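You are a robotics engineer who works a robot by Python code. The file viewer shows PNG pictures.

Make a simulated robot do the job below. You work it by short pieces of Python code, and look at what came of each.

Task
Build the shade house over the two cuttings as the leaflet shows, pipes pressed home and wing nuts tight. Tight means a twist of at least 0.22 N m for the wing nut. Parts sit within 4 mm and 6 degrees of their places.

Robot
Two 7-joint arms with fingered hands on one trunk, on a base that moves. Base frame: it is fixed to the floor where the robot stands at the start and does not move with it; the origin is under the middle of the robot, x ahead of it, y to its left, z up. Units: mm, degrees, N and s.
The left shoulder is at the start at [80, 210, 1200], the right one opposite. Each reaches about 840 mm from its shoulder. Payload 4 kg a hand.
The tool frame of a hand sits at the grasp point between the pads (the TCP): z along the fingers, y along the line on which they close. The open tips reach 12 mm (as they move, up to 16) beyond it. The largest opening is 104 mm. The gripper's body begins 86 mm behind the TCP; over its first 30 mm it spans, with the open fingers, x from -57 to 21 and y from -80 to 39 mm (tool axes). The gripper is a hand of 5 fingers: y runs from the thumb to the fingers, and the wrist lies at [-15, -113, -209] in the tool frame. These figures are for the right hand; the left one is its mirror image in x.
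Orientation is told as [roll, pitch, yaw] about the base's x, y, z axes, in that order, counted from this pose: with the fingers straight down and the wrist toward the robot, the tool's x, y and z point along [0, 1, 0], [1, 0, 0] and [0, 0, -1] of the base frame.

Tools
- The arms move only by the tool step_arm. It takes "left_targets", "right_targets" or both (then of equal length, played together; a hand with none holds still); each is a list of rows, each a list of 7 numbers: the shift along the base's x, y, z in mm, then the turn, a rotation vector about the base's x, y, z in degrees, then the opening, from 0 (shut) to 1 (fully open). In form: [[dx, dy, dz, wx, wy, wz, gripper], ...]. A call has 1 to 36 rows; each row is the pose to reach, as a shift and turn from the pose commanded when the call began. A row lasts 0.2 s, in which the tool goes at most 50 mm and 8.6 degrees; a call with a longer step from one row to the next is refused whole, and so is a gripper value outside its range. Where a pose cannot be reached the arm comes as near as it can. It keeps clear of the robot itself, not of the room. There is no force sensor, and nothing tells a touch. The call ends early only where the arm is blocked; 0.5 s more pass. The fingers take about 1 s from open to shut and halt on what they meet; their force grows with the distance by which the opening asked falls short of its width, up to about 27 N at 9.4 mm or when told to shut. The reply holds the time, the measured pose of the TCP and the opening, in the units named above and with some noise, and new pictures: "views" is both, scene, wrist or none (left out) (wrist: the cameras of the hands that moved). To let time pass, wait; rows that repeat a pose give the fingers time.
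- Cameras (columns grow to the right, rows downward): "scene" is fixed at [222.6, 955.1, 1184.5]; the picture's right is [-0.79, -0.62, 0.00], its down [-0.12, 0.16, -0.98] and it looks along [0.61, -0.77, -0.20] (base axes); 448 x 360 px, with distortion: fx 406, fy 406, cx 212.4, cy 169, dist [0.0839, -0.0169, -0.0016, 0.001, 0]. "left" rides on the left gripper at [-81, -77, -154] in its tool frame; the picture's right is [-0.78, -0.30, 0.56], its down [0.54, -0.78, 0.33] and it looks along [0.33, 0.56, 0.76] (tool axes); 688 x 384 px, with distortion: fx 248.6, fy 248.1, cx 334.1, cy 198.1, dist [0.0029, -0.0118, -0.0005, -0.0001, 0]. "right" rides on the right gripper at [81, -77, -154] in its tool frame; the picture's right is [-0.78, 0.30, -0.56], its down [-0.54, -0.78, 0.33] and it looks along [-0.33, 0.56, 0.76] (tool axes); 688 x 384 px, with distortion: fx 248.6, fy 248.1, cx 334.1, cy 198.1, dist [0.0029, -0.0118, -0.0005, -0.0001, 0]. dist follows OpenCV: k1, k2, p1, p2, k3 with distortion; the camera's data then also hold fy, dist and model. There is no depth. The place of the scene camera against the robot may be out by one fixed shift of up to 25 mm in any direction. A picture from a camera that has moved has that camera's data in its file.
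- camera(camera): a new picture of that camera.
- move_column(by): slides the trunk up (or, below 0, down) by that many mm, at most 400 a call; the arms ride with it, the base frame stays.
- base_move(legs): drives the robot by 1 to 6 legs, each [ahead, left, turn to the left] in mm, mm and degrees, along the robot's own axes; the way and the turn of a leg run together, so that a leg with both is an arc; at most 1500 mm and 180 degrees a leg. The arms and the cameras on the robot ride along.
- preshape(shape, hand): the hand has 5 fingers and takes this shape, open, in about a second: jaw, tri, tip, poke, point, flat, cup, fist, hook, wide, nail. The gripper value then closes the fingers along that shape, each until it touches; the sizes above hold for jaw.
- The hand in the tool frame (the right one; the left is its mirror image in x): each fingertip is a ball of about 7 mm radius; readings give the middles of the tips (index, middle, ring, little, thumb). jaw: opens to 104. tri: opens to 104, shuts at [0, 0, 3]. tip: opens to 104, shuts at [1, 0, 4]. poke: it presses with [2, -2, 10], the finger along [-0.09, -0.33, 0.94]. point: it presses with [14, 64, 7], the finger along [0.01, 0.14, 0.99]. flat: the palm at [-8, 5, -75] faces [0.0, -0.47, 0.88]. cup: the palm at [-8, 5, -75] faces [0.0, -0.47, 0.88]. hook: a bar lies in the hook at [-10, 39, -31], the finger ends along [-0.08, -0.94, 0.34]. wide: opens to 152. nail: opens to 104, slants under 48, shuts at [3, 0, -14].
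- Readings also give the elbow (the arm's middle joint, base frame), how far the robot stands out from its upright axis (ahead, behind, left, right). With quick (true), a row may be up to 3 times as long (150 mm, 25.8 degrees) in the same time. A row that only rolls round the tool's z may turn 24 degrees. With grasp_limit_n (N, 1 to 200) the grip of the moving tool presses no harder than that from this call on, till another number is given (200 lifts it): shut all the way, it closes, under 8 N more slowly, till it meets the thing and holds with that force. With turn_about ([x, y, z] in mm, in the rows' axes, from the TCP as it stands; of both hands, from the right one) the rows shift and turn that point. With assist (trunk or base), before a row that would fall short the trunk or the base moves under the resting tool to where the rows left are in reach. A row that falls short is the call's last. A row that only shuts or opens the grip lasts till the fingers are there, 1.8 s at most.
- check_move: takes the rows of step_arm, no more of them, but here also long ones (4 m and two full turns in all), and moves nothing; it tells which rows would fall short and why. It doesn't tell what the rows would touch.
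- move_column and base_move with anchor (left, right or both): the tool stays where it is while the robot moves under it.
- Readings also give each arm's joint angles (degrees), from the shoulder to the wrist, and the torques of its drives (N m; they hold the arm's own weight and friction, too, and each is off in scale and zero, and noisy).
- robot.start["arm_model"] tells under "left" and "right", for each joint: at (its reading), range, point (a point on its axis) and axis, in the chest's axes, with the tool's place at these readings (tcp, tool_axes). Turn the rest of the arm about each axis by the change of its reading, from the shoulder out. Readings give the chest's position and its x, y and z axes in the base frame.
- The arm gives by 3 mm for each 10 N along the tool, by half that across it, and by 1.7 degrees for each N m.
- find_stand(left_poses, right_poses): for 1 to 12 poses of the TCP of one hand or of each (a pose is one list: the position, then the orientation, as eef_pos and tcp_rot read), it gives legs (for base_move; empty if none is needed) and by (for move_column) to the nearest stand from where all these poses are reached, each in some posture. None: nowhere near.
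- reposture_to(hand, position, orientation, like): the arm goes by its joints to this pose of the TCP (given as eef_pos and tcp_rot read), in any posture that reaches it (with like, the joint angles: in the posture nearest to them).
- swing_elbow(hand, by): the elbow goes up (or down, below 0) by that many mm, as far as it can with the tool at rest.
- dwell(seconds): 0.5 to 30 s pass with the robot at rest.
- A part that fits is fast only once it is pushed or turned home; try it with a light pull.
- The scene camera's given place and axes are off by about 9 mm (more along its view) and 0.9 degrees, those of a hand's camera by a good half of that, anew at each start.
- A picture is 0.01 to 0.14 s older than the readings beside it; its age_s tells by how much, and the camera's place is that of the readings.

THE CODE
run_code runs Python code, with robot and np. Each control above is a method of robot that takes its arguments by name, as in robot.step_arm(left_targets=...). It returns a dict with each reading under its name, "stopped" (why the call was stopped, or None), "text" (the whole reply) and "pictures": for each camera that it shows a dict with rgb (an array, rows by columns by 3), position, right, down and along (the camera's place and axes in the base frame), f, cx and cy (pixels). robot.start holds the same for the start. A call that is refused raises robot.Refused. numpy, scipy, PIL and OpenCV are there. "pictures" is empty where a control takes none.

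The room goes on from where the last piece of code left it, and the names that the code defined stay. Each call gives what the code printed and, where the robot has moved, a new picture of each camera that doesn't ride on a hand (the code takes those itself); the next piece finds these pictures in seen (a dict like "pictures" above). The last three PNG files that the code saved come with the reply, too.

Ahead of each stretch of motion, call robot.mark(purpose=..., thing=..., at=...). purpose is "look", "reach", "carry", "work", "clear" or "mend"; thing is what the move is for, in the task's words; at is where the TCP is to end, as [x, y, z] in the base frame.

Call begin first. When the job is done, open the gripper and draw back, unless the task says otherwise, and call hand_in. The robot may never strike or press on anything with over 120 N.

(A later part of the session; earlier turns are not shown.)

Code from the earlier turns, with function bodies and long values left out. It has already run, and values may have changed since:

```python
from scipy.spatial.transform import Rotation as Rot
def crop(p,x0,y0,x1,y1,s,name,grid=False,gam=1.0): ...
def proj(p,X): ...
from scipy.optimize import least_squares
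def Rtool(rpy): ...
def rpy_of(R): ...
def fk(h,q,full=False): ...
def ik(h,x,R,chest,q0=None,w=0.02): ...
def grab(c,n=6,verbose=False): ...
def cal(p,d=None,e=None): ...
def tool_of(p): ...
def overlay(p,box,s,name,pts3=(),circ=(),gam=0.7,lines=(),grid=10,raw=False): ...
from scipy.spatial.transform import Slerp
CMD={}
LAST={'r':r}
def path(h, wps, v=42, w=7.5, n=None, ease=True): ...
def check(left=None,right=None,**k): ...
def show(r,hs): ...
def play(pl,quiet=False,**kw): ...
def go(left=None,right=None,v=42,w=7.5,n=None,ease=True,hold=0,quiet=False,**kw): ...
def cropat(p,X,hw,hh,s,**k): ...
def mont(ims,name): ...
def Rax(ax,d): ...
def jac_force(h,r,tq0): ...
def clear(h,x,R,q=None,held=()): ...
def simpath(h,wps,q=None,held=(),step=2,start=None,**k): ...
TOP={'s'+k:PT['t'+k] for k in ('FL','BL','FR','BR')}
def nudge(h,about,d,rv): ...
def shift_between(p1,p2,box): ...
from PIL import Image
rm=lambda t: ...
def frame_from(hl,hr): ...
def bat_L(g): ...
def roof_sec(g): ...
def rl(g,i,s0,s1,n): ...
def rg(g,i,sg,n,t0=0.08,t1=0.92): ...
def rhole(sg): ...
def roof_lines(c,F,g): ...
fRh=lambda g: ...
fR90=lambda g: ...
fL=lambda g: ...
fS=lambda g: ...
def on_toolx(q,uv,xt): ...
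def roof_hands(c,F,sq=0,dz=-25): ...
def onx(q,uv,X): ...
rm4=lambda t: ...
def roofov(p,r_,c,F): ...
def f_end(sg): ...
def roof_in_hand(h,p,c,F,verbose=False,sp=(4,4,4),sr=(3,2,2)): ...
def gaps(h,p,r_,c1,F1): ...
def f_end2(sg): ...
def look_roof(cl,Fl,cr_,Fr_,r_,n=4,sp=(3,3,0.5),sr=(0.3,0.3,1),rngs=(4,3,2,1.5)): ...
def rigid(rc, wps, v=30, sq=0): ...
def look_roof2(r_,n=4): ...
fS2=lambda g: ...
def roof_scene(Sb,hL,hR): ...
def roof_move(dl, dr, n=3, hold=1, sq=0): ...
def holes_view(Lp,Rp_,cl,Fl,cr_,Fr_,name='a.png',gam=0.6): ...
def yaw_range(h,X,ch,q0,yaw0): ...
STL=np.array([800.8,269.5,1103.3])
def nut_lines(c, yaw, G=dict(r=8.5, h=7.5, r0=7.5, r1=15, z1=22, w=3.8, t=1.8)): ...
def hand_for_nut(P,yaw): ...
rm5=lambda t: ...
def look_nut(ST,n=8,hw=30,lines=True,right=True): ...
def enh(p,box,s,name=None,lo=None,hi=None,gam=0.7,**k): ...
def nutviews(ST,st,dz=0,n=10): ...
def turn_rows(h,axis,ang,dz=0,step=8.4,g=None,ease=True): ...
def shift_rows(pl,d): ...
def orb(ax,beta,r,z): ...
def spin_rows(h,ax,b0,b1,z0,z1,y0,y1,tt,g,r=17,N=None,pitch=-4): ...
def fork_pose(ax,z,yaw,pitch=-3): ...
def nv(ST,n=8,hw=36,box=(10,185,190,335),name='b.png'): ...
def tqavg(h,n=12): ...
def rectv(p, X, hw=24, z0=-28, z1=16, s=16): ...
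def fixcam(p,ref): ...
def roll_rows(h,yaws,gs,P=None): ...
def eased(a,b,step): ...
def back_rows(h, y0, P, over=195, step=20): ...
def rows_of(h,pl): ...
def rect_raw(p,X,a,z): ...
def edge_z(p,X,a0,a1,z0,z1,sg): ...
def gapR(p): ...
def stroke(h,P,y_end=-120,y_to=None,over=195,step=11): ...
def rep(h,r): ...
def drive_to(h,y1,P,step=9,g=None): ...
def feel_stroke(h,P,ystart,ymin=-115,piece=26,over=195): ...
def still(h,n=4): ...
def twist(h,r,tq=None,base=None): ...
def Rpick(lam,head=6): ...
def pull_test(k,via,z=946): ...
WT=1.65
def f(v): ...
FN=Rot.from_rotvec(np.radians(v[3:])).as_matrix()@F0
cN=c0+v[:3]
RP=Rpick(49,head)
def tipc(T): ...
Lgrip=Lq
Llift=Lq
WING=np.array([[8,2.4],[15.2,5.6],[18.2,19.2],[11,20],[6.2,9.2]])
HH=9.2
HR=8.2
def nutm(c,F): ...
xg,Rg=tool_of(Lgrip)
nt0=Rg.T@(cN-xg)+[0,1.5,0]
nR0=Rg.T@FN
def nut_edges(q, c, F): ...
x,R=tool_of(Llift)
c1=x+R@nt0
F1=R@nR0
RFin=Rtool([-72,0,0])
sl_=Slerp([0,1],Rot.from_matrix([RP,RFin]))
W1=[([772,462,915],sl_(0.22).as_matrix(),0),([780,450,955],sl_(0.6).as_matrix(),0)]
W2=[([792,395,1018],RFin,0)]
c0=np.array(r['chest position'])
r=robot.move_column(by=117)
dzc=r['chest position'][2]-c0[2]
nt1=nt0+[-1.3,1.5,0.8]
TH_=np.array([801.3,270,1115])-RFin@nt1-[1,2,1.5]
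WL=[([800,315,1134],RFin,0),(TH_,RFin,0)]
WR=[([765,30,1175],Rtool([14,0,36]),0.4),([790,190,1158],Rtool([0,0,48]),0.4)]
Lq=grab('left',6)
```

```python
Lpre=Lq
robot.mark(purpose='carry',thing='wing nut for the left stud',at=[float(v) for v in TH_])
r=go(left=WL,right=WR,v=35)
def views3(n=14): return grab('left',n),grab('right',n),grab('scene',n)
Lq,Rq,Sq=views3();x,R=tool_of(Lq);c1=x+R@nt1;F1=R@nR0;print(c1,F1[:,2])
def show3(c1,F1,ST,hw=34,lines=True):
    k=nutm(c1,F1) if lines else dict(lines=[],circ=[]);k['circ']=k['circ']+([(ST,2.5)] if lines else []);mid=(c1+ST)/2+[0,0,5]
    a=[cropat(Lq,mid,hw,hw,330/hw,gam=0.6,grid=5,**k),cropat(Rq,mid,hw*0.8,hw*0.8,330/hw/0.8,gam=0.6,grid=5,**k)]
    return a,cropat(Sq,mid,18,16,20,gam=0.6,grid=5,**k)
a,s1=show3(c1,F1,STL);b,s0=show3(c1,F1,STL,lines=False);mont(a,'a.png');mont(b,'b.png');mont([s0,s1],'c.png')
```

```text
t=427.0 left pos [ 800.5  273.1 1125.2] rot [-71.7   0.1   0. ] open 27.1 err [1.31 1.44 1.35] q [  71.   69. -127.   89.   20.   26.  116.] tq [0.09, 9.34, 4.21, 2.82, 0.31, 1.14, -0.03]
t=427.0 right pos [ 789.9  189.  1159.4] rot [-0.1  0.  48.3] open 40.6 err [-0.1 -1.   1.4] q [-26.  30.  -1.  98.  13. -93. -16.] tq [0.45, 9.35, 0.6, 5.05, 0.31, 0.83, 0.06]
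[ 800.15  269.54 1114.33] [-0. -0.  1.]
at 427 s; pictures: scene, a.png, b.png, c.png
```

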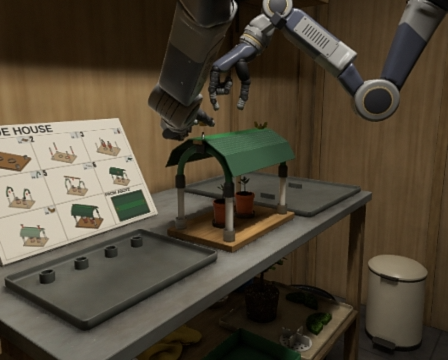

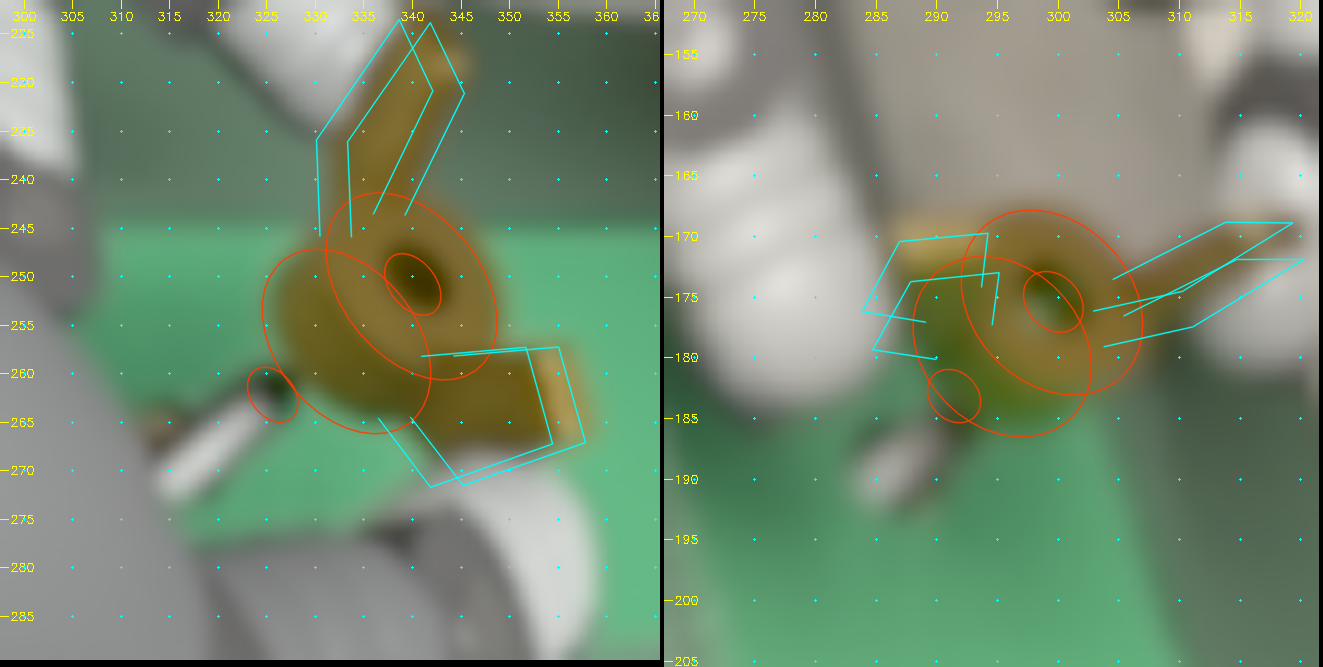

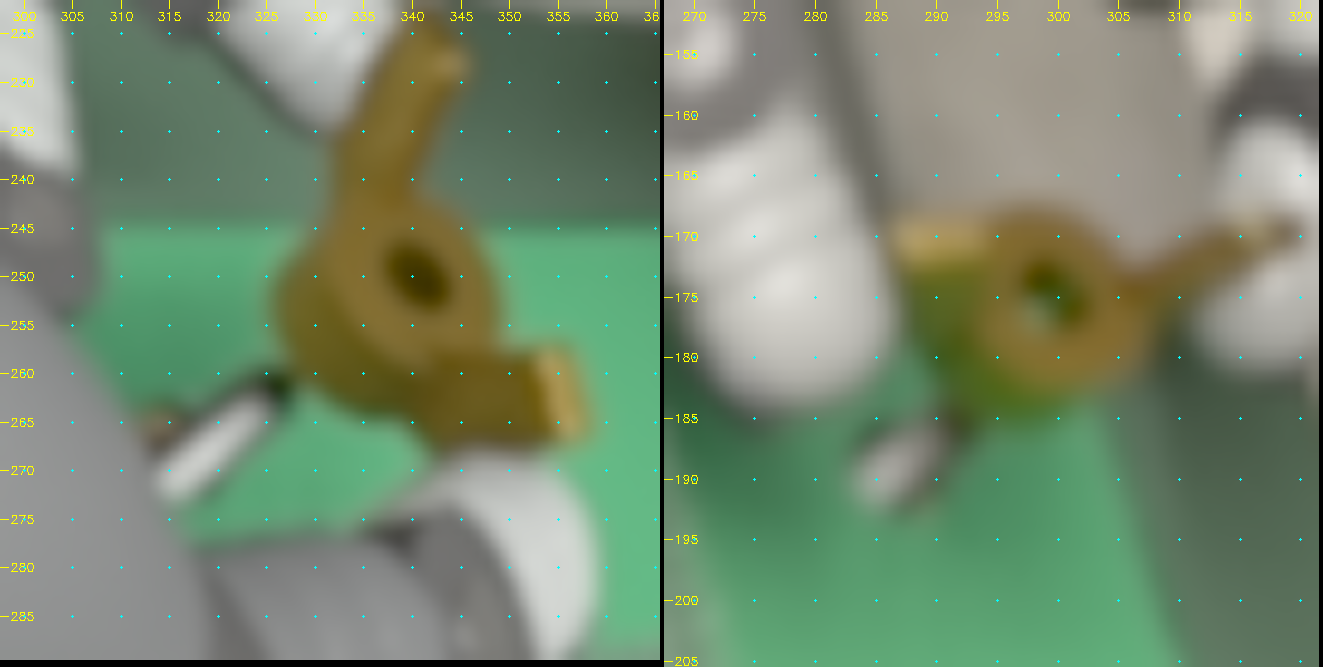

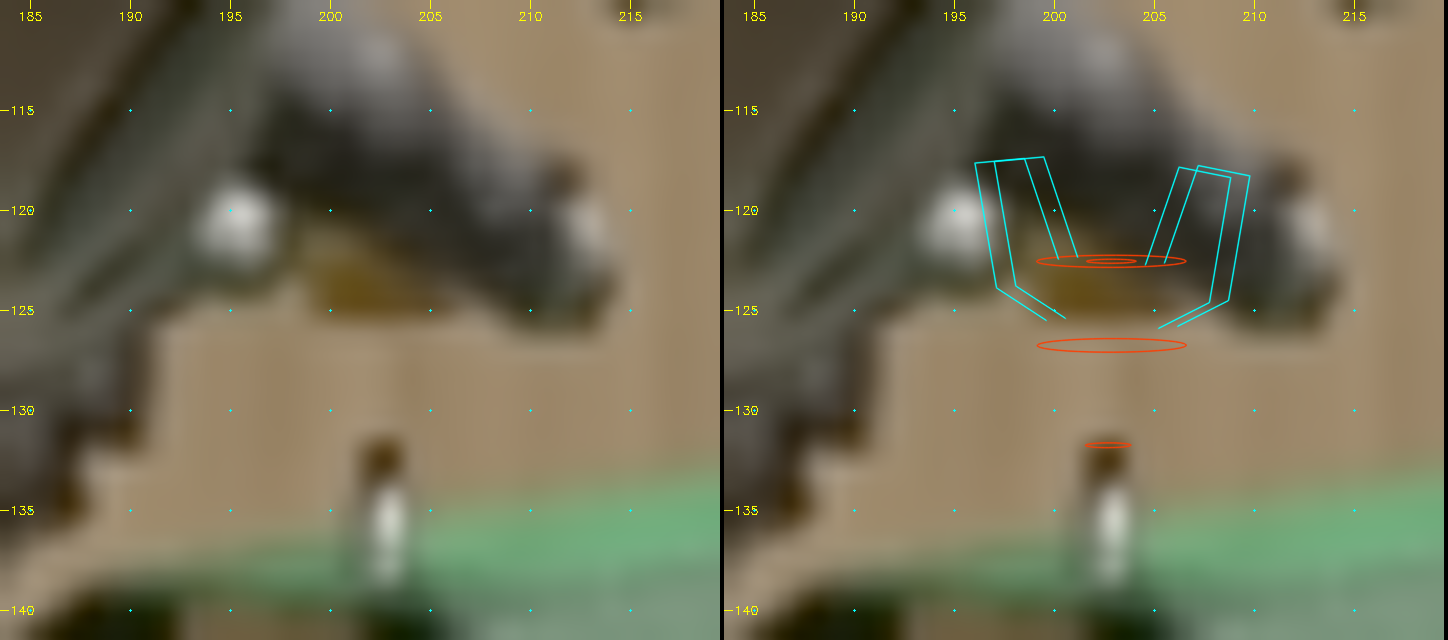

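```python
def rimd(q,c,F,z,uv,off):
    t=np.linspace(0,2*np.pi,360);u=proj(q,c+np.c_[HR*np.cos(t),HR*np.sin(t),0*t+z]@F.T)+off;d=np.linalg.norm(u-uv,axis=1);i=d.argmin();cc=u.mean(0)
    return d[i]*np.sign(np.linalg.norm(uv-cc)-np.linalg.norm(u[i]-cc))
def fitnut(P,c0,F0,ST,pts,studs,rims):
    Q=[cal(p) for p in P]
    def un(v): return c0+v[:3],Rot.from_rotvec(np.radians(v[3:6])).as_matrix()@F0,v[6:12].reshape(3,2),v[12]
    def f(v):
        c,F,o,dh=un(v);e=[(proj(Q[i],c+F@(np.array(X,float)+[0,0,dh*(X[2]>15)]))+o[i]-uv)/s for i,X,uv,s in pts]+[(proj(Q[i],ST+[0,0,z])+o[i]-uv)/s for i,z,uv,s in studs]
        return np.concatenate(e+[[rimd(Q[i],c,F,z,np.array(uv),o[i])/s for i,z,uv,s in rims],v[6:12]/1.5,v[3:6]/8,[dh/1.0]])
    s=least_squares(f,np.zeros(13),diff_step=None,x_scale=1.0);c,F,o,dh=un(s.x);sd=np.sqrt(np.diag(np.linalg.inv(s.jac.T@s.jac)))
    print('underside - stud',(c-ST).round(2),'sd',sd[:3].round(2),'up',F[:,2].round(3).tolist(),'sd deg',sd[3:6].round(1),'off',o.round(1).tolist(),'dh',round(dh,1),'res',s.fun.round(1).tolist());return c,F,o
print(F1.round(2))
sg=np.sign(F1[0,1])
pts=[(0,[0,0,HH],(340.5,250.1),0.4),(0,[0,-14.6*sg,19.6],(355.6,262.3),0.5),(0,[0,14.6*sg,19.6],(343,225.8),0.9),(1,[0,0,HH],(299.8,174.8),0.4),(1,[0,-14.6*sg,19.6],(290.5,170.3),0.5),(1,[0,14.6*sg,19.6],(316.3,169.3),0.6),(2,[0,0,0],(202.3,125.1),0.3)]
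studs=[(0,0,(325.6,261.2),0.5),(0,-14,(315.3,270.5),1.0),(1,0,(291.3,184.8),0.9),(1,-13,(285.3,190.6),0.7),(2,0,(202.5,131.6),0.2)]
rims=[(0,0,(325.3,253),0.4),(0,0,(335.5,264.7),0.4),(0,0,(329,260.8),0.4),(0,HH,(349.3,254),0.4),(0,HH,(345.3,245.3),0.4),(1,0,(296.5,185.3),0.5),(1,HH,(297.5,167.3),0.4),(1,HH,(302,169),0.5)]
c2,F2,o=fitnut([Lq,Rq,Sq],c1,F1,STL,pts,studs,rims)
def shifted(p,o):
    q=dict(p);q['cx']=p['cx']+o[0];q['cy']=p['cy']+o[1];return q
k=nutm(c2,F2);k['circ']+=[(STL,2.5),(STL-[0,0,14],2.5)];mid=(c2+STL)/2+[0,0,5]
mont([cropat(shifted(Lq,o[0]),mid,34,34,9.7,gam=0.6,grid=5,**k),cropat(shifted(Rq,o[1]),mid,27,27,12,gam=0.6,grid=5,**k)],'a.png')
```

```text
[[ 0. -1. -0.]
 [ 1.  0. -0.]
 [ 0. -0.  1.]]
underside - stud [-1.37  1.69 13.97] sd [0.41 0.45 0.46] up [-0.026, -0.002, 1.0] sd deg [1.3 1.  1.2] off [[-0.2, -0.2], [-0.3, 2.0], [-0.2, -0.2]] dh 0.0 res [0.5, -0.8, -0.3, -0.8, 0.2, 0.1, -1.2, -0.4, -0.6, 0.9, 1.1, 0.3, 0.3, 0.6, -0.5, 1.4, 1.1, -1.0, -0.3, 0.4, 1.0, -1.3, -0.2, -0.4, -1.0, -1.2, -1.4, -0.4, -1.9, -1.3, -0.7, -1.0, -0.1, -0.1, -0.2, 1.3, -0.2, -0.1, -0.0, -0.2, -0.1, 0.0]
at 427 s; pictures: a.png
```

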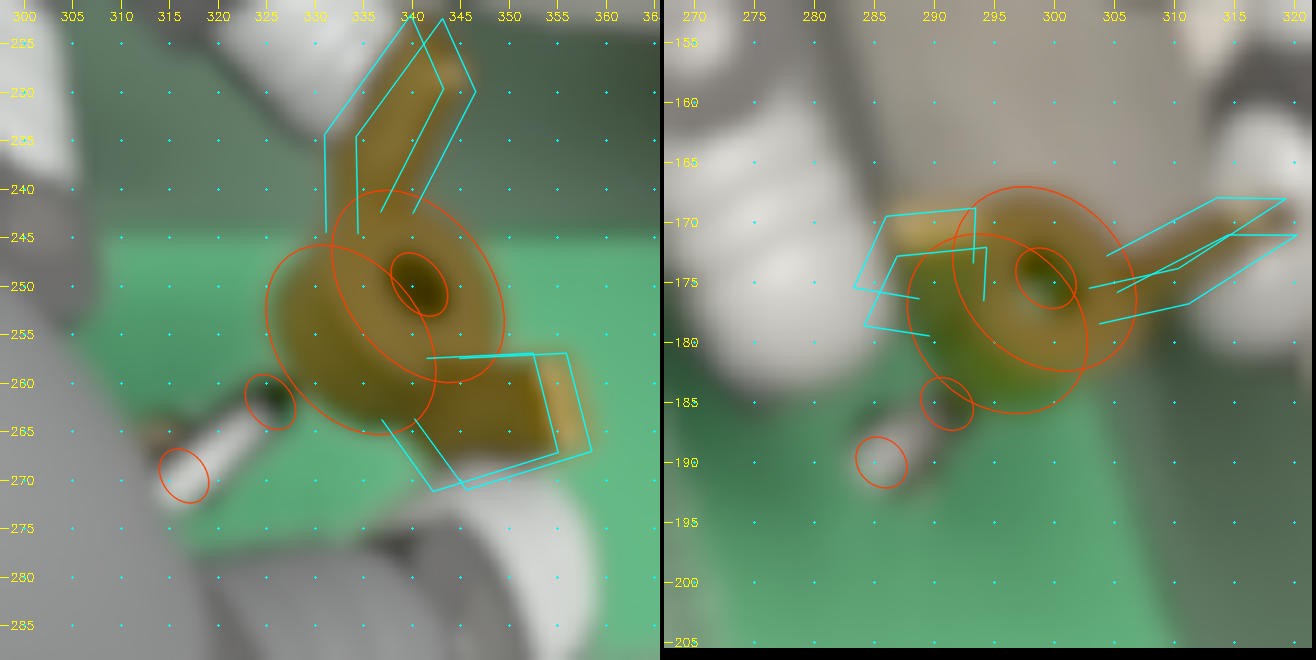

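```python
xA,RA=tool_of(Lq);ntL=RA.T@(c2-xA);nRL=RA.T@F2;oo=o.copy();LA,RAq,SA=Lq,Rq,Sq
P,R_=nudge('left',c2-(xA-CMD['left'][0]),[1.4,-1.7,-11.3],[0,1.3,0])
r=go(left=[(P,R_,0)],n=4);tq0=np.array(r['left_joint torques'])
Lq,Rq,Sq=views3();x,R=tool_of(Lq);c3=x+R@ntL;F3=R@nRL;print('by pose',c3-STL,F3[:,2].round(3))
def ov3(c,F,hw=30):
    k=nutm(c,F);k['circ']+=[(STL,2.5),(STL-[0,0,14],2.5)];mid=c+[0,0,2]
    mont([cropat(shifted(Lq,oo[0]),mid,hw,hw,330/hw,gam=0.6,grid=5,**k),cropat(shifted(Rq,oo[1]),mid,hw*0.8,hw*0.8,412/hw,gam=0.6,grid=5,**k)],'a.png')
    mont([cropat(shifted(Lq,oo[0]),mid,hw,hw,330/hw,gam=0.6,grid=5),cropat(shifted(Rq,oo[1]),mid,hw*0.8,hw*0.8,412/hw,gam=0.6,grid=5)],'b.png')
    mont([cropat(shifted(Sq,oo[2]),mid,16,14,21,gam=0.6,grid=5),cropat(shifted(Sq,oo[2]),mid,16,14,21,gam=0.6,grid=5,**k)],'c.png')
ov3(c3,F3)
```

```text
t=428.1 left pos [ 802.   272.  1113.8] rot [-71.9   1.2   0. ] open 27.1 err [1.24 2.04 1.24] q [  70.   68. -127.   87.   20.   27.  116.] tq [0.28, 9.08, 4.91, 3.41, 0.31, 1.01, -0.05]
by pose [0.79 0.27 1.17] [-0.01 -0.    1.  ]
at 428 s; pictures: scene, a.png, b.png, c.png
```

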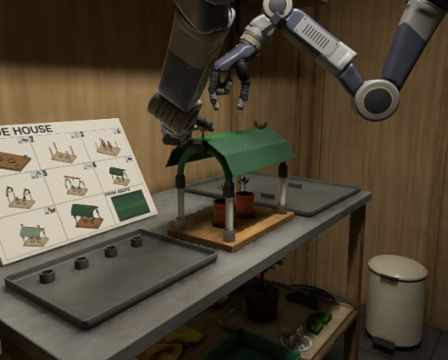

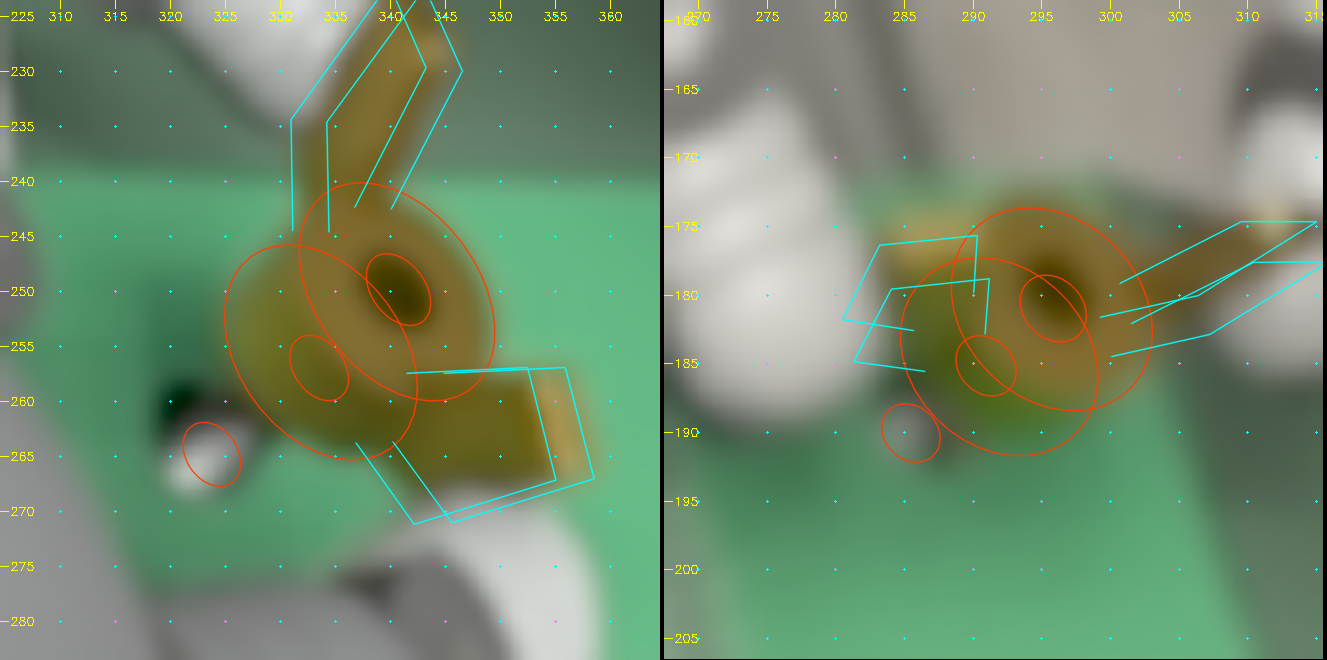

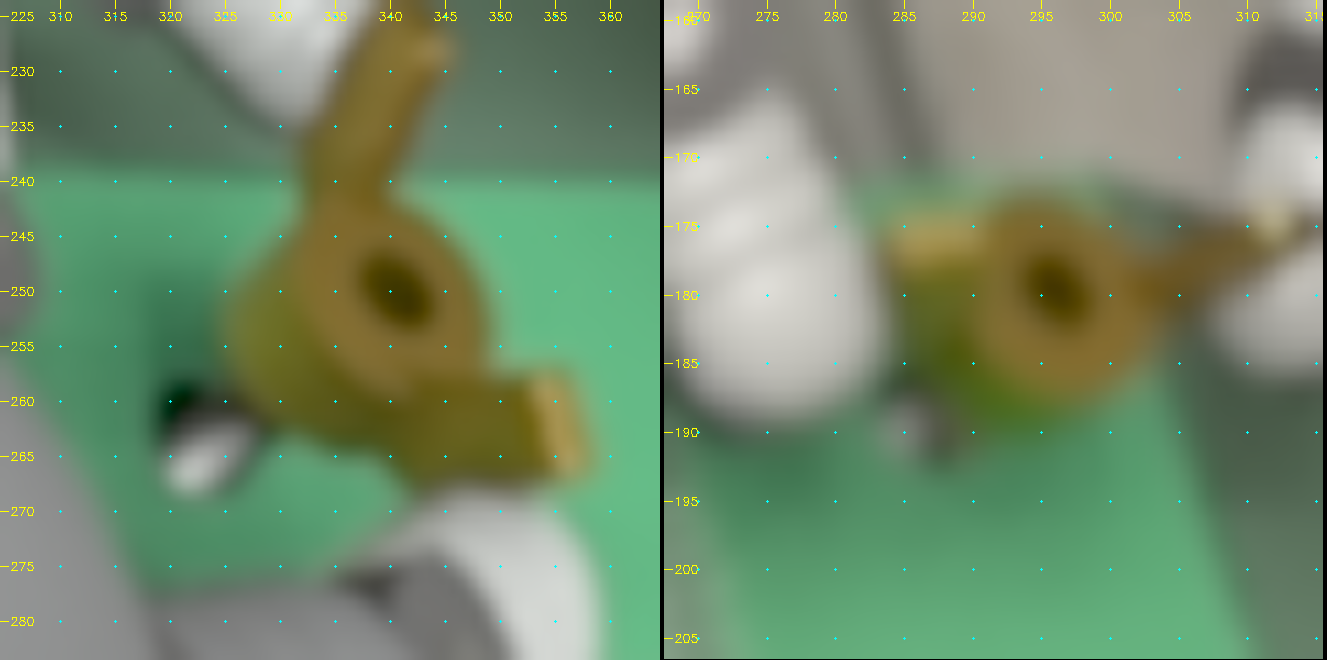

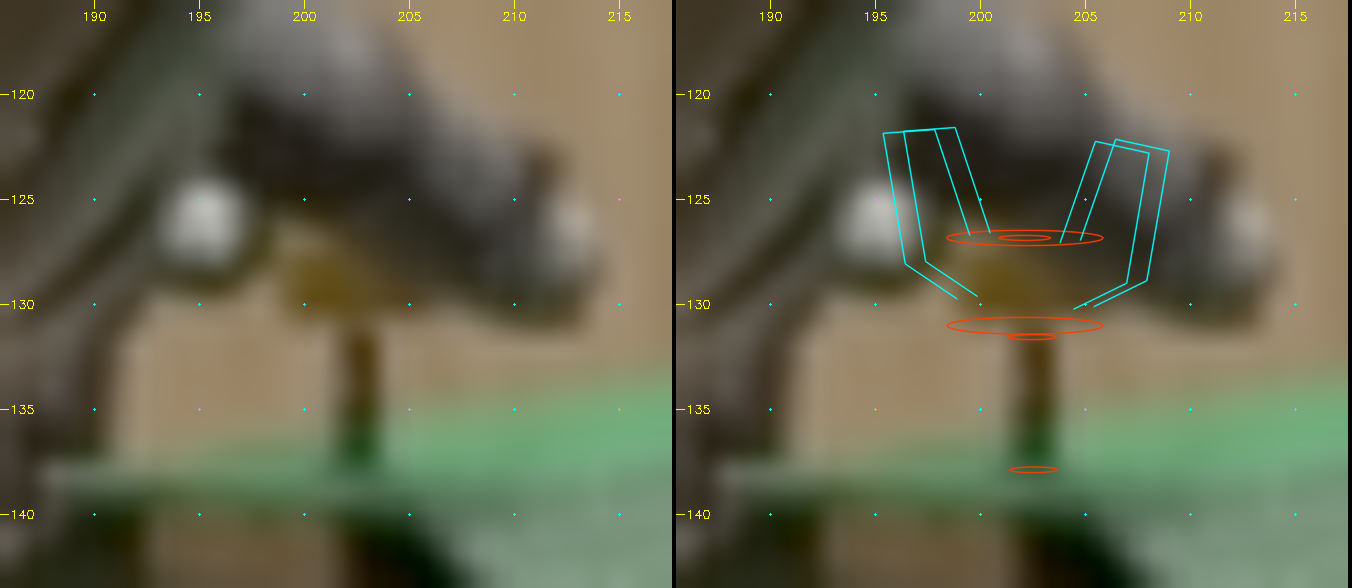

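```python
print('right cam static shift',shift_between(RAq,Rq,(240,215,330,280)),shift_between(RAq,Rq,(100,150,220,300)))
pts=[(0,[0,0,HH],(340.6,250.1),0.4),(0,[0,-14.6*sg,19.6],(355.6,262.3),0.5),(0,[0,14.6*sg,19.6],(343,225.8),0.9),(1,[0,0,HH],(296,179.7),0.4),(1,[0,-14.6*sg,19.6],(287.3,176.2),0.5),(1,[0,14.6*sg,19.6],(312.3,174.5),0.6),(2,[0,0,0],(202.25,130.3),0.3)]
sh=np.array(shift_between(RAq,Rq,(240,215,330,280)))
studs=[(0,-15.5,(322.3,265.8),0.6),(1,0,np.array([291.3,184.8])+sh,0.9),(1,-13,np.array([285.3,190.6])+sh,0.7),(2,0,(202.6,131.6),0.2)]
rims=[(0,0,(325.3,253),0.4),(0,0,(335.5,264.7),0.4),(0,HH,(349.3,254),0.4),(0,HH,(345.3,245.3),0.4),(1,0,(293,190.5),0.6),(1,HH,(294,172.6),0.4),(1,HH,(298,188),0.6)]
c4,F4,o=fitnut([Lq,Rq,Sq],c3,F3,STL,pts,studs,rims)
```

```text
right cam static shift [-0.05000000074505806, -0.12999999523162842] [-0.05000000074505806, -0.009999999776482582]
underside - stud [0.53 0.85 2.37] sd [0.46 0.5  0.5 ] up [-0.012, 0.005, 1.0] sd deg [1.4 1.  1.2] off [[-0.7, 0.3], [-0.4, 1.9], [-0.1, -0.2]] dh 0.1 res [0.1, -0.6, 0.1, -0.3, -0.0, 0.0, -0.4, 0.4, -0.3, 0.6, 0.7, 0.4, -0.2, 0.6, -0.1, 0.4, -0.4, 0.4, 0.7, -1.3, 0.1, -0.4, -1.5, -1.7, -0.4, -1.8, -0.2, -0.3, 1.2, -0.5, 0.2, -0.3, 1.3, -0.0, -0.1, -0.0, -0.0, 0.1, 0.1]
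at 428 s; pictures: none, as the robot has not moved
```

```python
LB,RB_,SB=Lq,Rq,Sq
x0=CMD['left'][0]
r=play({'left':[(x0+np.array(d),CMD['left'][1],0.0) for d in([-0.4,-0.8,-1],[-0.4,-0.8,-3],[-0.4,-0.8,-5.2],[-0.4,-0.8,-7.5])]});print(jac_force('left',r,tq0),r['left_fingertips'][0],r['left_fingertips'][4])
Lq,Rq,Sq=views3(10);x,R=tool_of(Lq);c3=x+R@ntL;F3=R@nRL;print('by pose',c3-STL,F3[:,2].round(3),'nut in picture',shift_between(LB,Lq,(332,240,362,268)))
ov3(c3,F3)
```

```text
t=429.4 left pos [ 801.4  271.6 1105. ] rot [-71.9   1.1   0. ] open 27.1 err [ 1.04  2.44 -0.06] q [  70.   67. -128.   86.   20.   27.  116.] tq [0.43, 8.86, 4.25, 3.32, 0.25, 0.98, -0.01]
[-1.19  0.37 -0.78] [0.3, 20.9, 4.7] [0.0, -21.4, 2.4]
by pose [ 0.2   1.2  -5.07] [-0.01  0.    1.  ] nut in picture [0.25999999046325684, 0.14000000059604645]
at 429 s; pictures: scene, a.png, b.png, c.png
```

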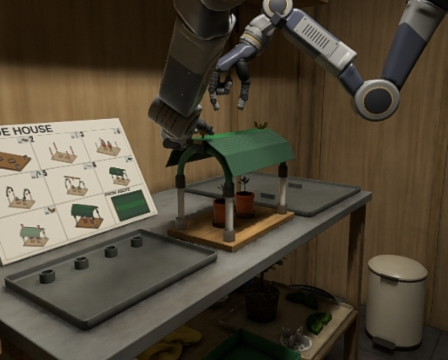

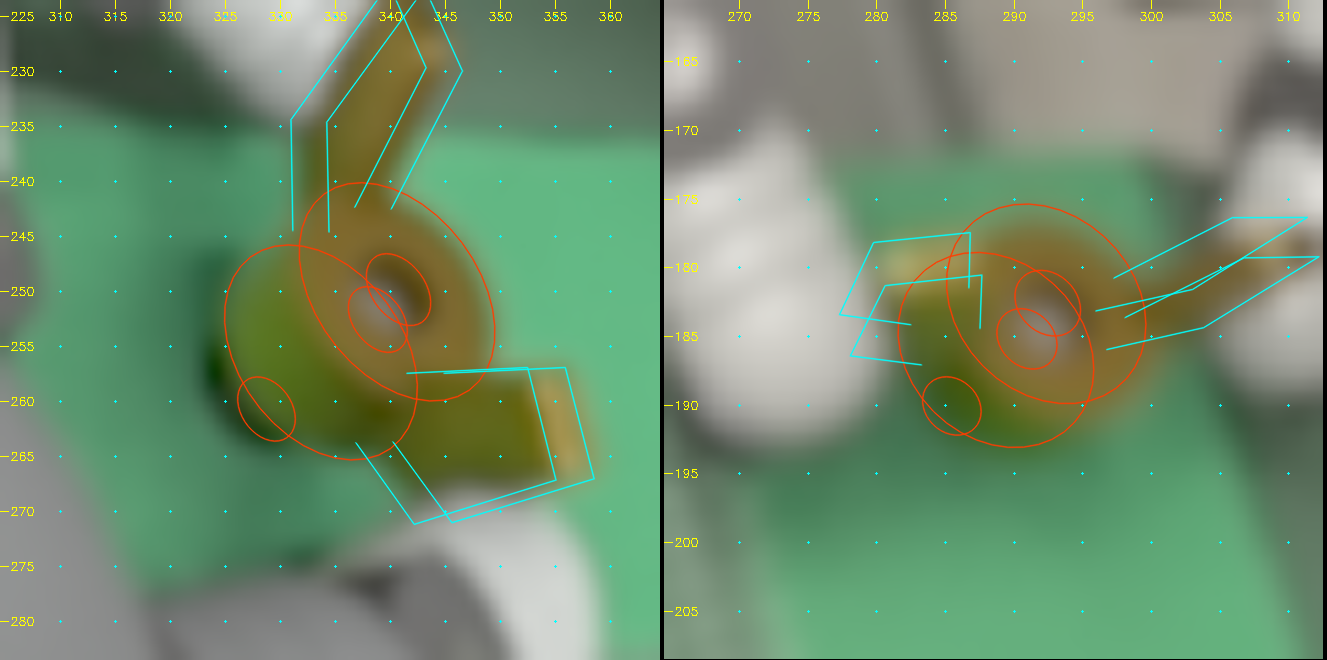

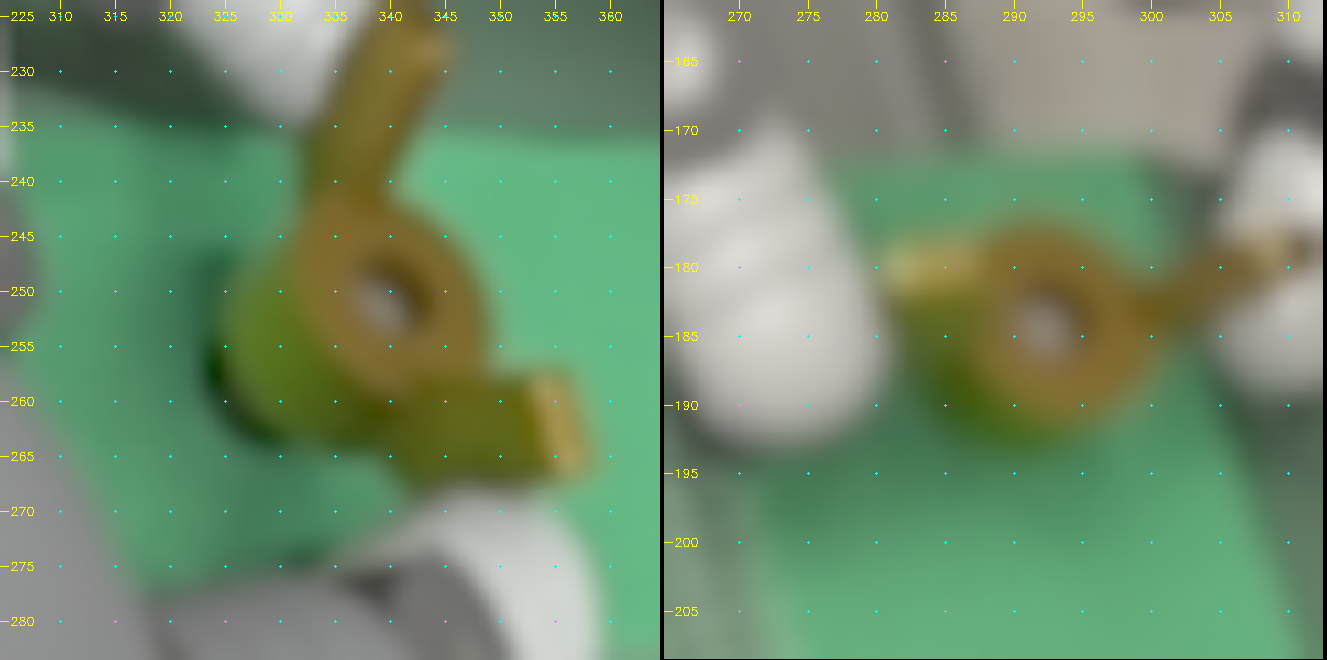

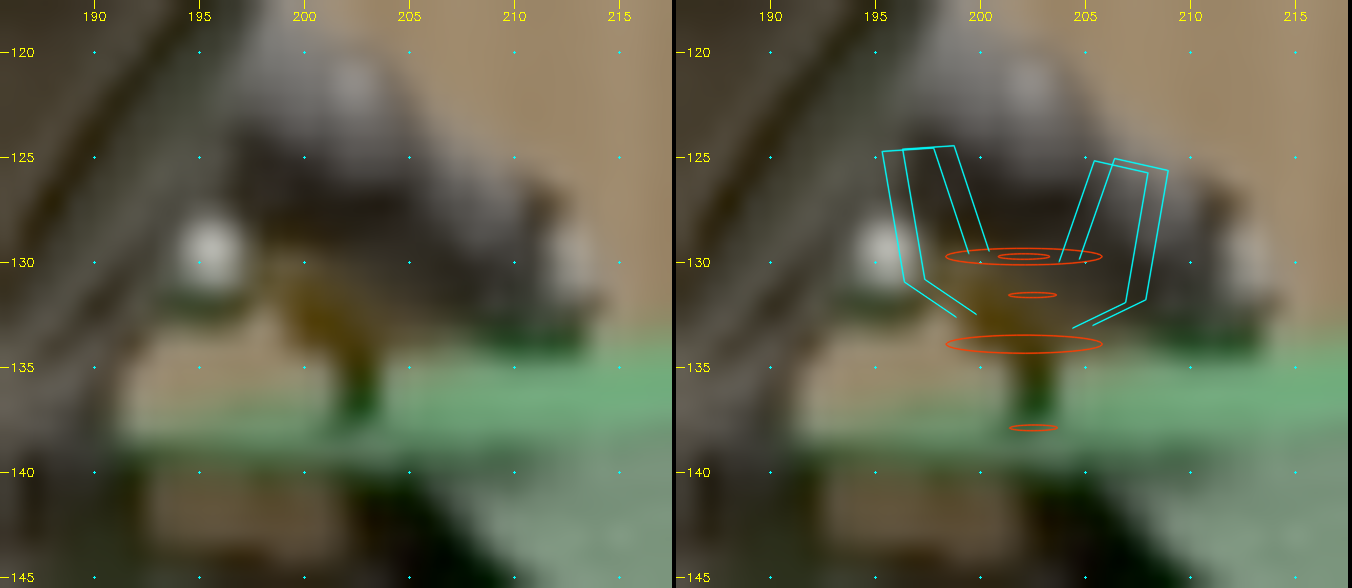

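```python
LC=Lq
r=go(left=[(CMD['left'][0]+[0,-0.4,-7.5],None,0)],n=4,ease=False,hold=1);print(jac_force('left',r,tq0),r['left_fingertips'][0],r['left_fingertips'][4])
Lq,Rq,Sq=views3(10);x,R=tool_of(Lq);c3=x+R@ntL;F3=R@nRL;print('by pose',c3-STL,F3[:,2].round(3),'nut in picture',shift_between(LB,Lq,(332,240,362,268)))
ov3(c3,F3)
```

```text
t=430.8 left pos [ 800.   270.6 1099.4] rot [-71.9   1.1   0. ] open 26.6 err [-0.36  1.84  1.84] q [  70.   66. -128.   85.   19.   28.  115.] tq [-0.06, 8.81, 3.91, 2.81, 0.12, 0.65, -0.09]
[ 0.21 -0.65 -2.72] [0.3, 20.9, 4.7] [-0.9, -21.1, 3.3]
by pose [ -0.65   0.6  -12.26] [-0.01  0.    1.  ] nut in picture [2.990000009536743, -2.380000114440918]
at 431 s; pictures: scene, a.png, b.png, c.png
```

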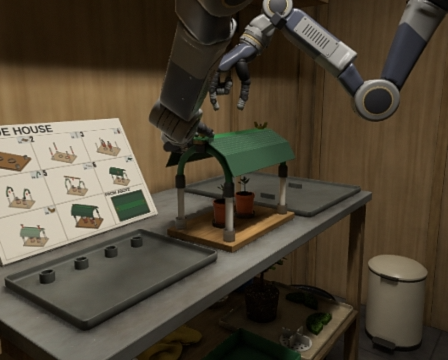

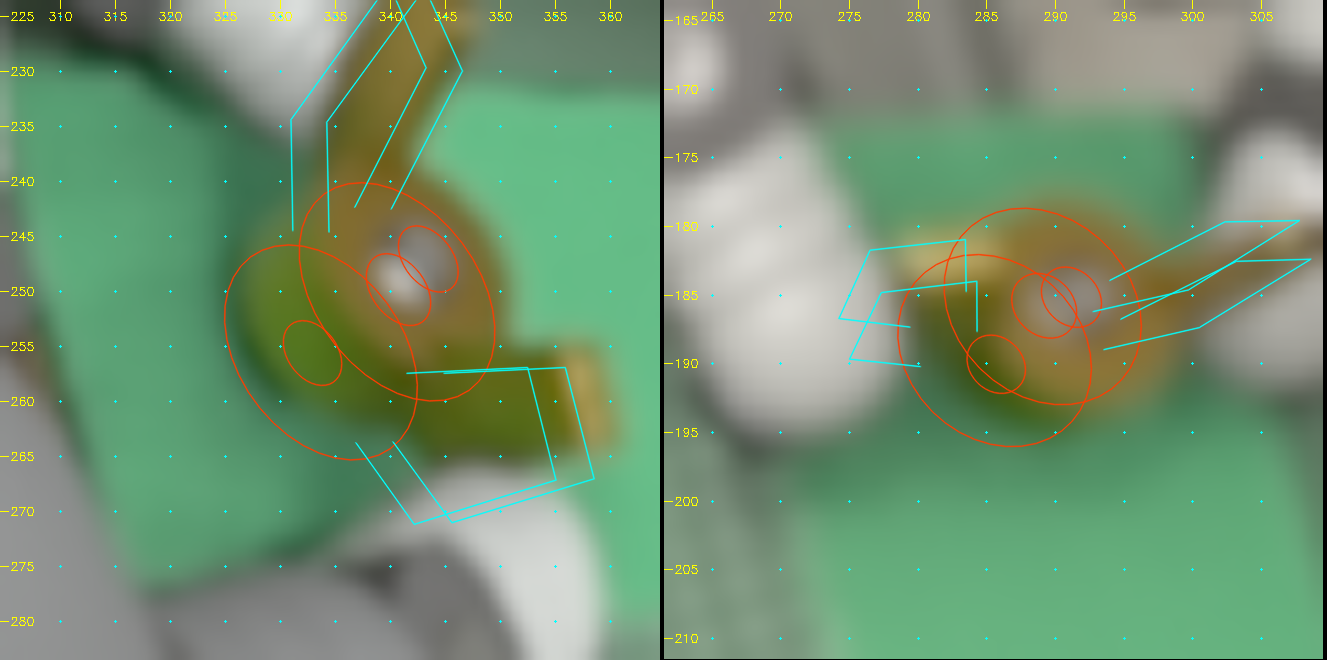

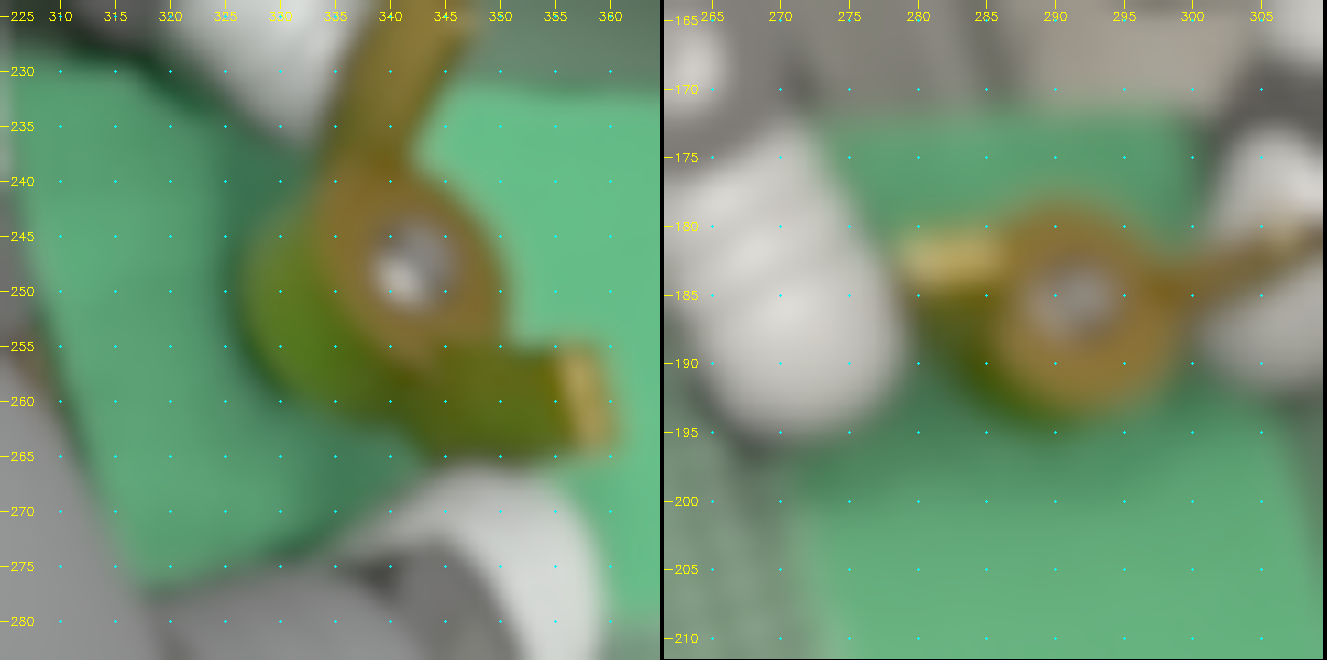

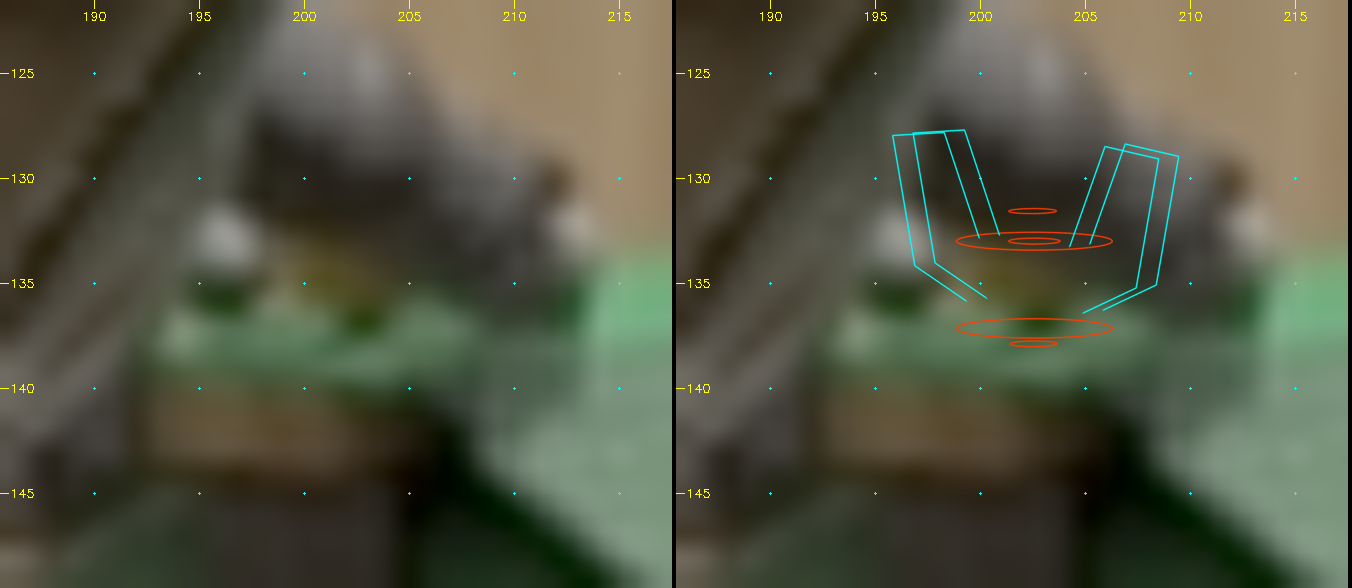

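```python
RcL=Rtool([-73,0,0]);CUL=np.array([TOP['sBL'][0],TOP['sBL'][1],982.5]);GL=CUL-3.5*RcL[:,2]-[0.3,1.5,1.5]
x0,R0_,_=CMD['left']
WL=[(x0+[0,20,9],R0_,0.5),(x0+[12,56,5],RcL,0.5),([852,332,1035],RcL,0.46),(GL-42*RcL[:,2],RcL,0.44)]
WR=[([793,205,1158],Rtool([0,0,48]),0.3),([801,270,1146],Rtool([0,0,48]),0.175)]
q=simpath('left',WL+[(GL,RcL,0.42)],v=34,step=1);check(left=WL+[(GL,RcL,0.42)],v=34)
chest=np.array(LAST['r']['chest position']);qq=np.array(LAST['r']['right_joint angles'])
for y in list(range(48,135,20))+list(range(120,-95,-15)):
    qq,e,er,el=ik('right',np.array([801,270,1108]),Rtool([0,0,y]),chest,qq);print(y,qq.round(),round(e),el.round(),clear('right',np.array([801,270,1108]),Rtool([0,0,y]),qq)[0].round())
PL_=fk('left',q,True)[2]+chest;print('left joints',PL_.round())
```

```text
0 [ 800.  271. 1102.] [  69.   66. -128.   84.   20.   28.  116.] 0 elbow [ 489.  619. 1327.] clear 6 hand10 batten
1 [ 800.  280. 1106.] [  70.   68. -128.   84.   20.   29.  117.] 0 elbow [ 487.  622. 1334.] clear 11 hand10 batten
2 [ 802.  298. 1106.] [  71.   69. -129.   82.   19.   33.  118.] 0 elbow [ 485.  625. 1340.] clear 21 hand10 batten
3 [ 814.  325. 1102.] [  70.   69. -129.   75.   19.   39.  119.] 0 elbow [ 489.  624. 1341.] clear 45 hand10 roof-25
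4 [ 829.  330. 1081.] [  66.   66. -128.   68.   19.   43.  120.] 0 elbow [ 505.  613. 1327.] clear 45 hand10 roof-60
5 [ 845.  332. 1049.] [  60.   61. -127.   57.   19.   47.  120.] 0 elbow [ 524.  594. 1304.] clear 40 hand10 roof-60
6 [ 860.  329. 1020.] [  54.   57. -125.   46.   20.   51.  120.] 0 elbow [ 542.  571. 1284.] clear 34 hand10 roof-90
7 [870. 314. 995.] [  48.   53. -123.   38.   21.   54.  119.] 0 elbow [ 557.  545. 1265.] clear 25 hand10 roof-90
8 [871. 288. 984.] [  45.   50. -121.   37.   21.   51.  117.] 0 elbow [ 560.  533. 1254.] clear 13 hand10 roof-90
9 [871. 272. 982.] [  44.   50. -121.   38.   22.   49.  116.] 0 elbow [ 561.  528. 1251.] clear 3 hand10 hB9
10 rows: every row is in reach
left fingertips at the last pose, as now bent (base frame): [[892.0, 270.0, 982.0], [868.0, 331.0, 991.0], [866.0, 342.0, 978.0], [865.0, 351.0, 968.0], [850.0, 271.0, 983.0]]
48 [-34.  33.  -4.  81.   9. -78.  -9.] 0 [ 528.   12. 1174.] 14.0
68 [-29.  37.  -4.  76.  23. -81. -32.] 0 [ 547.   11. 1184.] 14.0
88 [-27.  42.  -4.  66.  33. -87. -53.] 0 [ 573.   15. 1202.] 14.0
108 [-25.  50.  -5.  53.  40. -94. -73.] 0 [ 601.   24. 1228.] 14.0
128 [-26.  59.  -7.  37.  43. -99. -92.] 0 [ 628.   38. 1266.] 14.0
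120 [-26.  55.  -6.  44.  42. -97. -85.] 0 [ 617.   32. 1249.] 14.0
105 [-26.  49.  -4.  56.  39. -93. -70.] 0 [ 596.   24. 1224.] 14.0
90 [-27.  43.  -2.  65.  33. -88. -56.] 0 [ 574.   19. 1204.] 14.0
75 [-30.  38.  -1.  73.  26. -84. -41.] 0 [ 553.   16. 1189.] 14.0
60 [-33.  35.  -1.  79.  16. -80. -24.] 0 [ 535.   16. 1179.] 14.0
45 [-37.  33.  -1.  82.   5. -78.  -7.] 0 [ 522.   19. 1173.] 14.0
30 [-41.  32.  -1.  83.  -7. -79.  11.] 0 [ 513.   25. 1172.] 14.0
15 [-45.  33.  -1.  81. -17. -82.  28.] 0 [ 511.   36. 1175.] 14.0
0 [-48.  36.  -1.  77. -26. -87.  44.] 0 [ 512.   51. 1182.] 13.0
-15 [-51.  40.  -0.  70. -33. -93.  59.] 0 [ 517.   70. 1194.] 13.0
-30 [-53.  45.   1.  62. -38. -99.  74.] 0 [ 523.   91. 1211.] 13.0
-45 [ -55.   51.    3.   51.  -40. -104.   88.] 0 [ 532.  113. 1233.] 13.0
-60 [ -55.   58.    6.   39.  -41. -108.  103.] 0 [ 544.  133. 1261.] 13.0
-75 [ -54.   66.   10.   23.  -41. -110.  119.] 0 [ 561.  149. 1299.] 13.0
-90 [ -50.   77.   13.    2.  -37. -107.  138.] 2 [ 586.  156. 1353.] 13.0
left joints [[ 404.  352. 1507.]
 [ 404.  352. 1437.]
 [ 454.  400. 1379.]
 [ 561.  528. 1251.]
 [ 623.  498. 1181.]
 [ 757.  477. 1029.]
 [ 799.  423. 1013.]]
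at 431 s; pictures: scene
```

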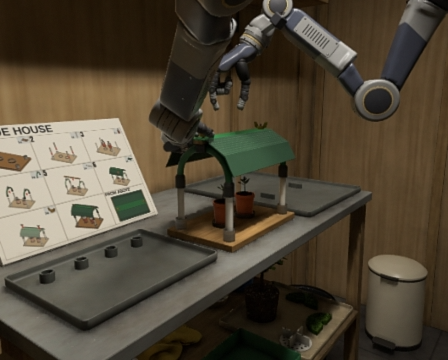

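```python
robot.mark(purpose='clear',thing='wing nut on the left stud',at=[float(v) for v in GL-42*RcL[:,2]])
r=play({'left':[(x0+[0,0,1],R0_,0.36),(x0+[0,0,2],R0_,0.5)]},quiet=True)
Lrel=grab('left',4)
WR=[([791,192,1158],Rtool([0,0,48]),0.35),([793,205,1157],Rtool([0,0,48]),0.3),([800.5,270,1146],Rtool([0,0,48]),0.175)]
pl_l=path('left',WL,v=34);pl_r=path('right',WR,v=20,n=len(pl_l)-3);pl_r=[tuple(CMD['right'])]*3+pl_r
r=play({'left':pl_l,'right':pl_r},grasp_limit_n=27)
Lq,Rq,Sq=views3(10);print(r['right_fingertips'])
crop(Lq,200,100,688,384,2.6,'a.png',gam=0.6,grid=20)
mont([cropat(Rq,STL,36,36,9,gam=0.6,grid=5,pts3=[STL]),cropat(Lrel,STL,36,36,9,gam=0.6,grid=5)],'b.png')
u=proj(cal(Lq),TOP['sBL']);overlay(Lq,(u[0]-50,u[1]-60,u[0]+60,u[1]+60),7,'c.png',circ=[(TOP['sBL']-[0,0,d],8) for d in (40,60)]+[(TOP['sBL']-[0,0,d],12) for d in (-12,20)],gam=0.55)
```

```text
t=434.7 left pos [870.3 314.  995.6] rot [-73.1   0.3   0.1] open 46.9 err [-0.22  1.61  1.3 ] q [  49.   53. -123.   40.   20.   52.  119.] tq [0.24, 12.1, 3.11, 1.85, 0.6, 0.91, -0.05]
t=434.7 right pos [ 800.5  270.3 1147.6] rot [ 0.   0.  48.3] open 20.4 err [0.  0.3 1.6] q [-33.  37.  -5.  85.   9. -85.  -8.] tq [0.14, 11.2, 0.11, 5.41, 0.12, 0.82, 0.05]
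[[0.6, 13.8, 2.8], [-8.3, -3.7, -47.4], [-25.1, -7.3, -55.4], [-35.9, -8.1, -63.1], [0.9, -17.1, 1.8]]
at 435 s; pictures: scene, a.png, b.png, c.png
```

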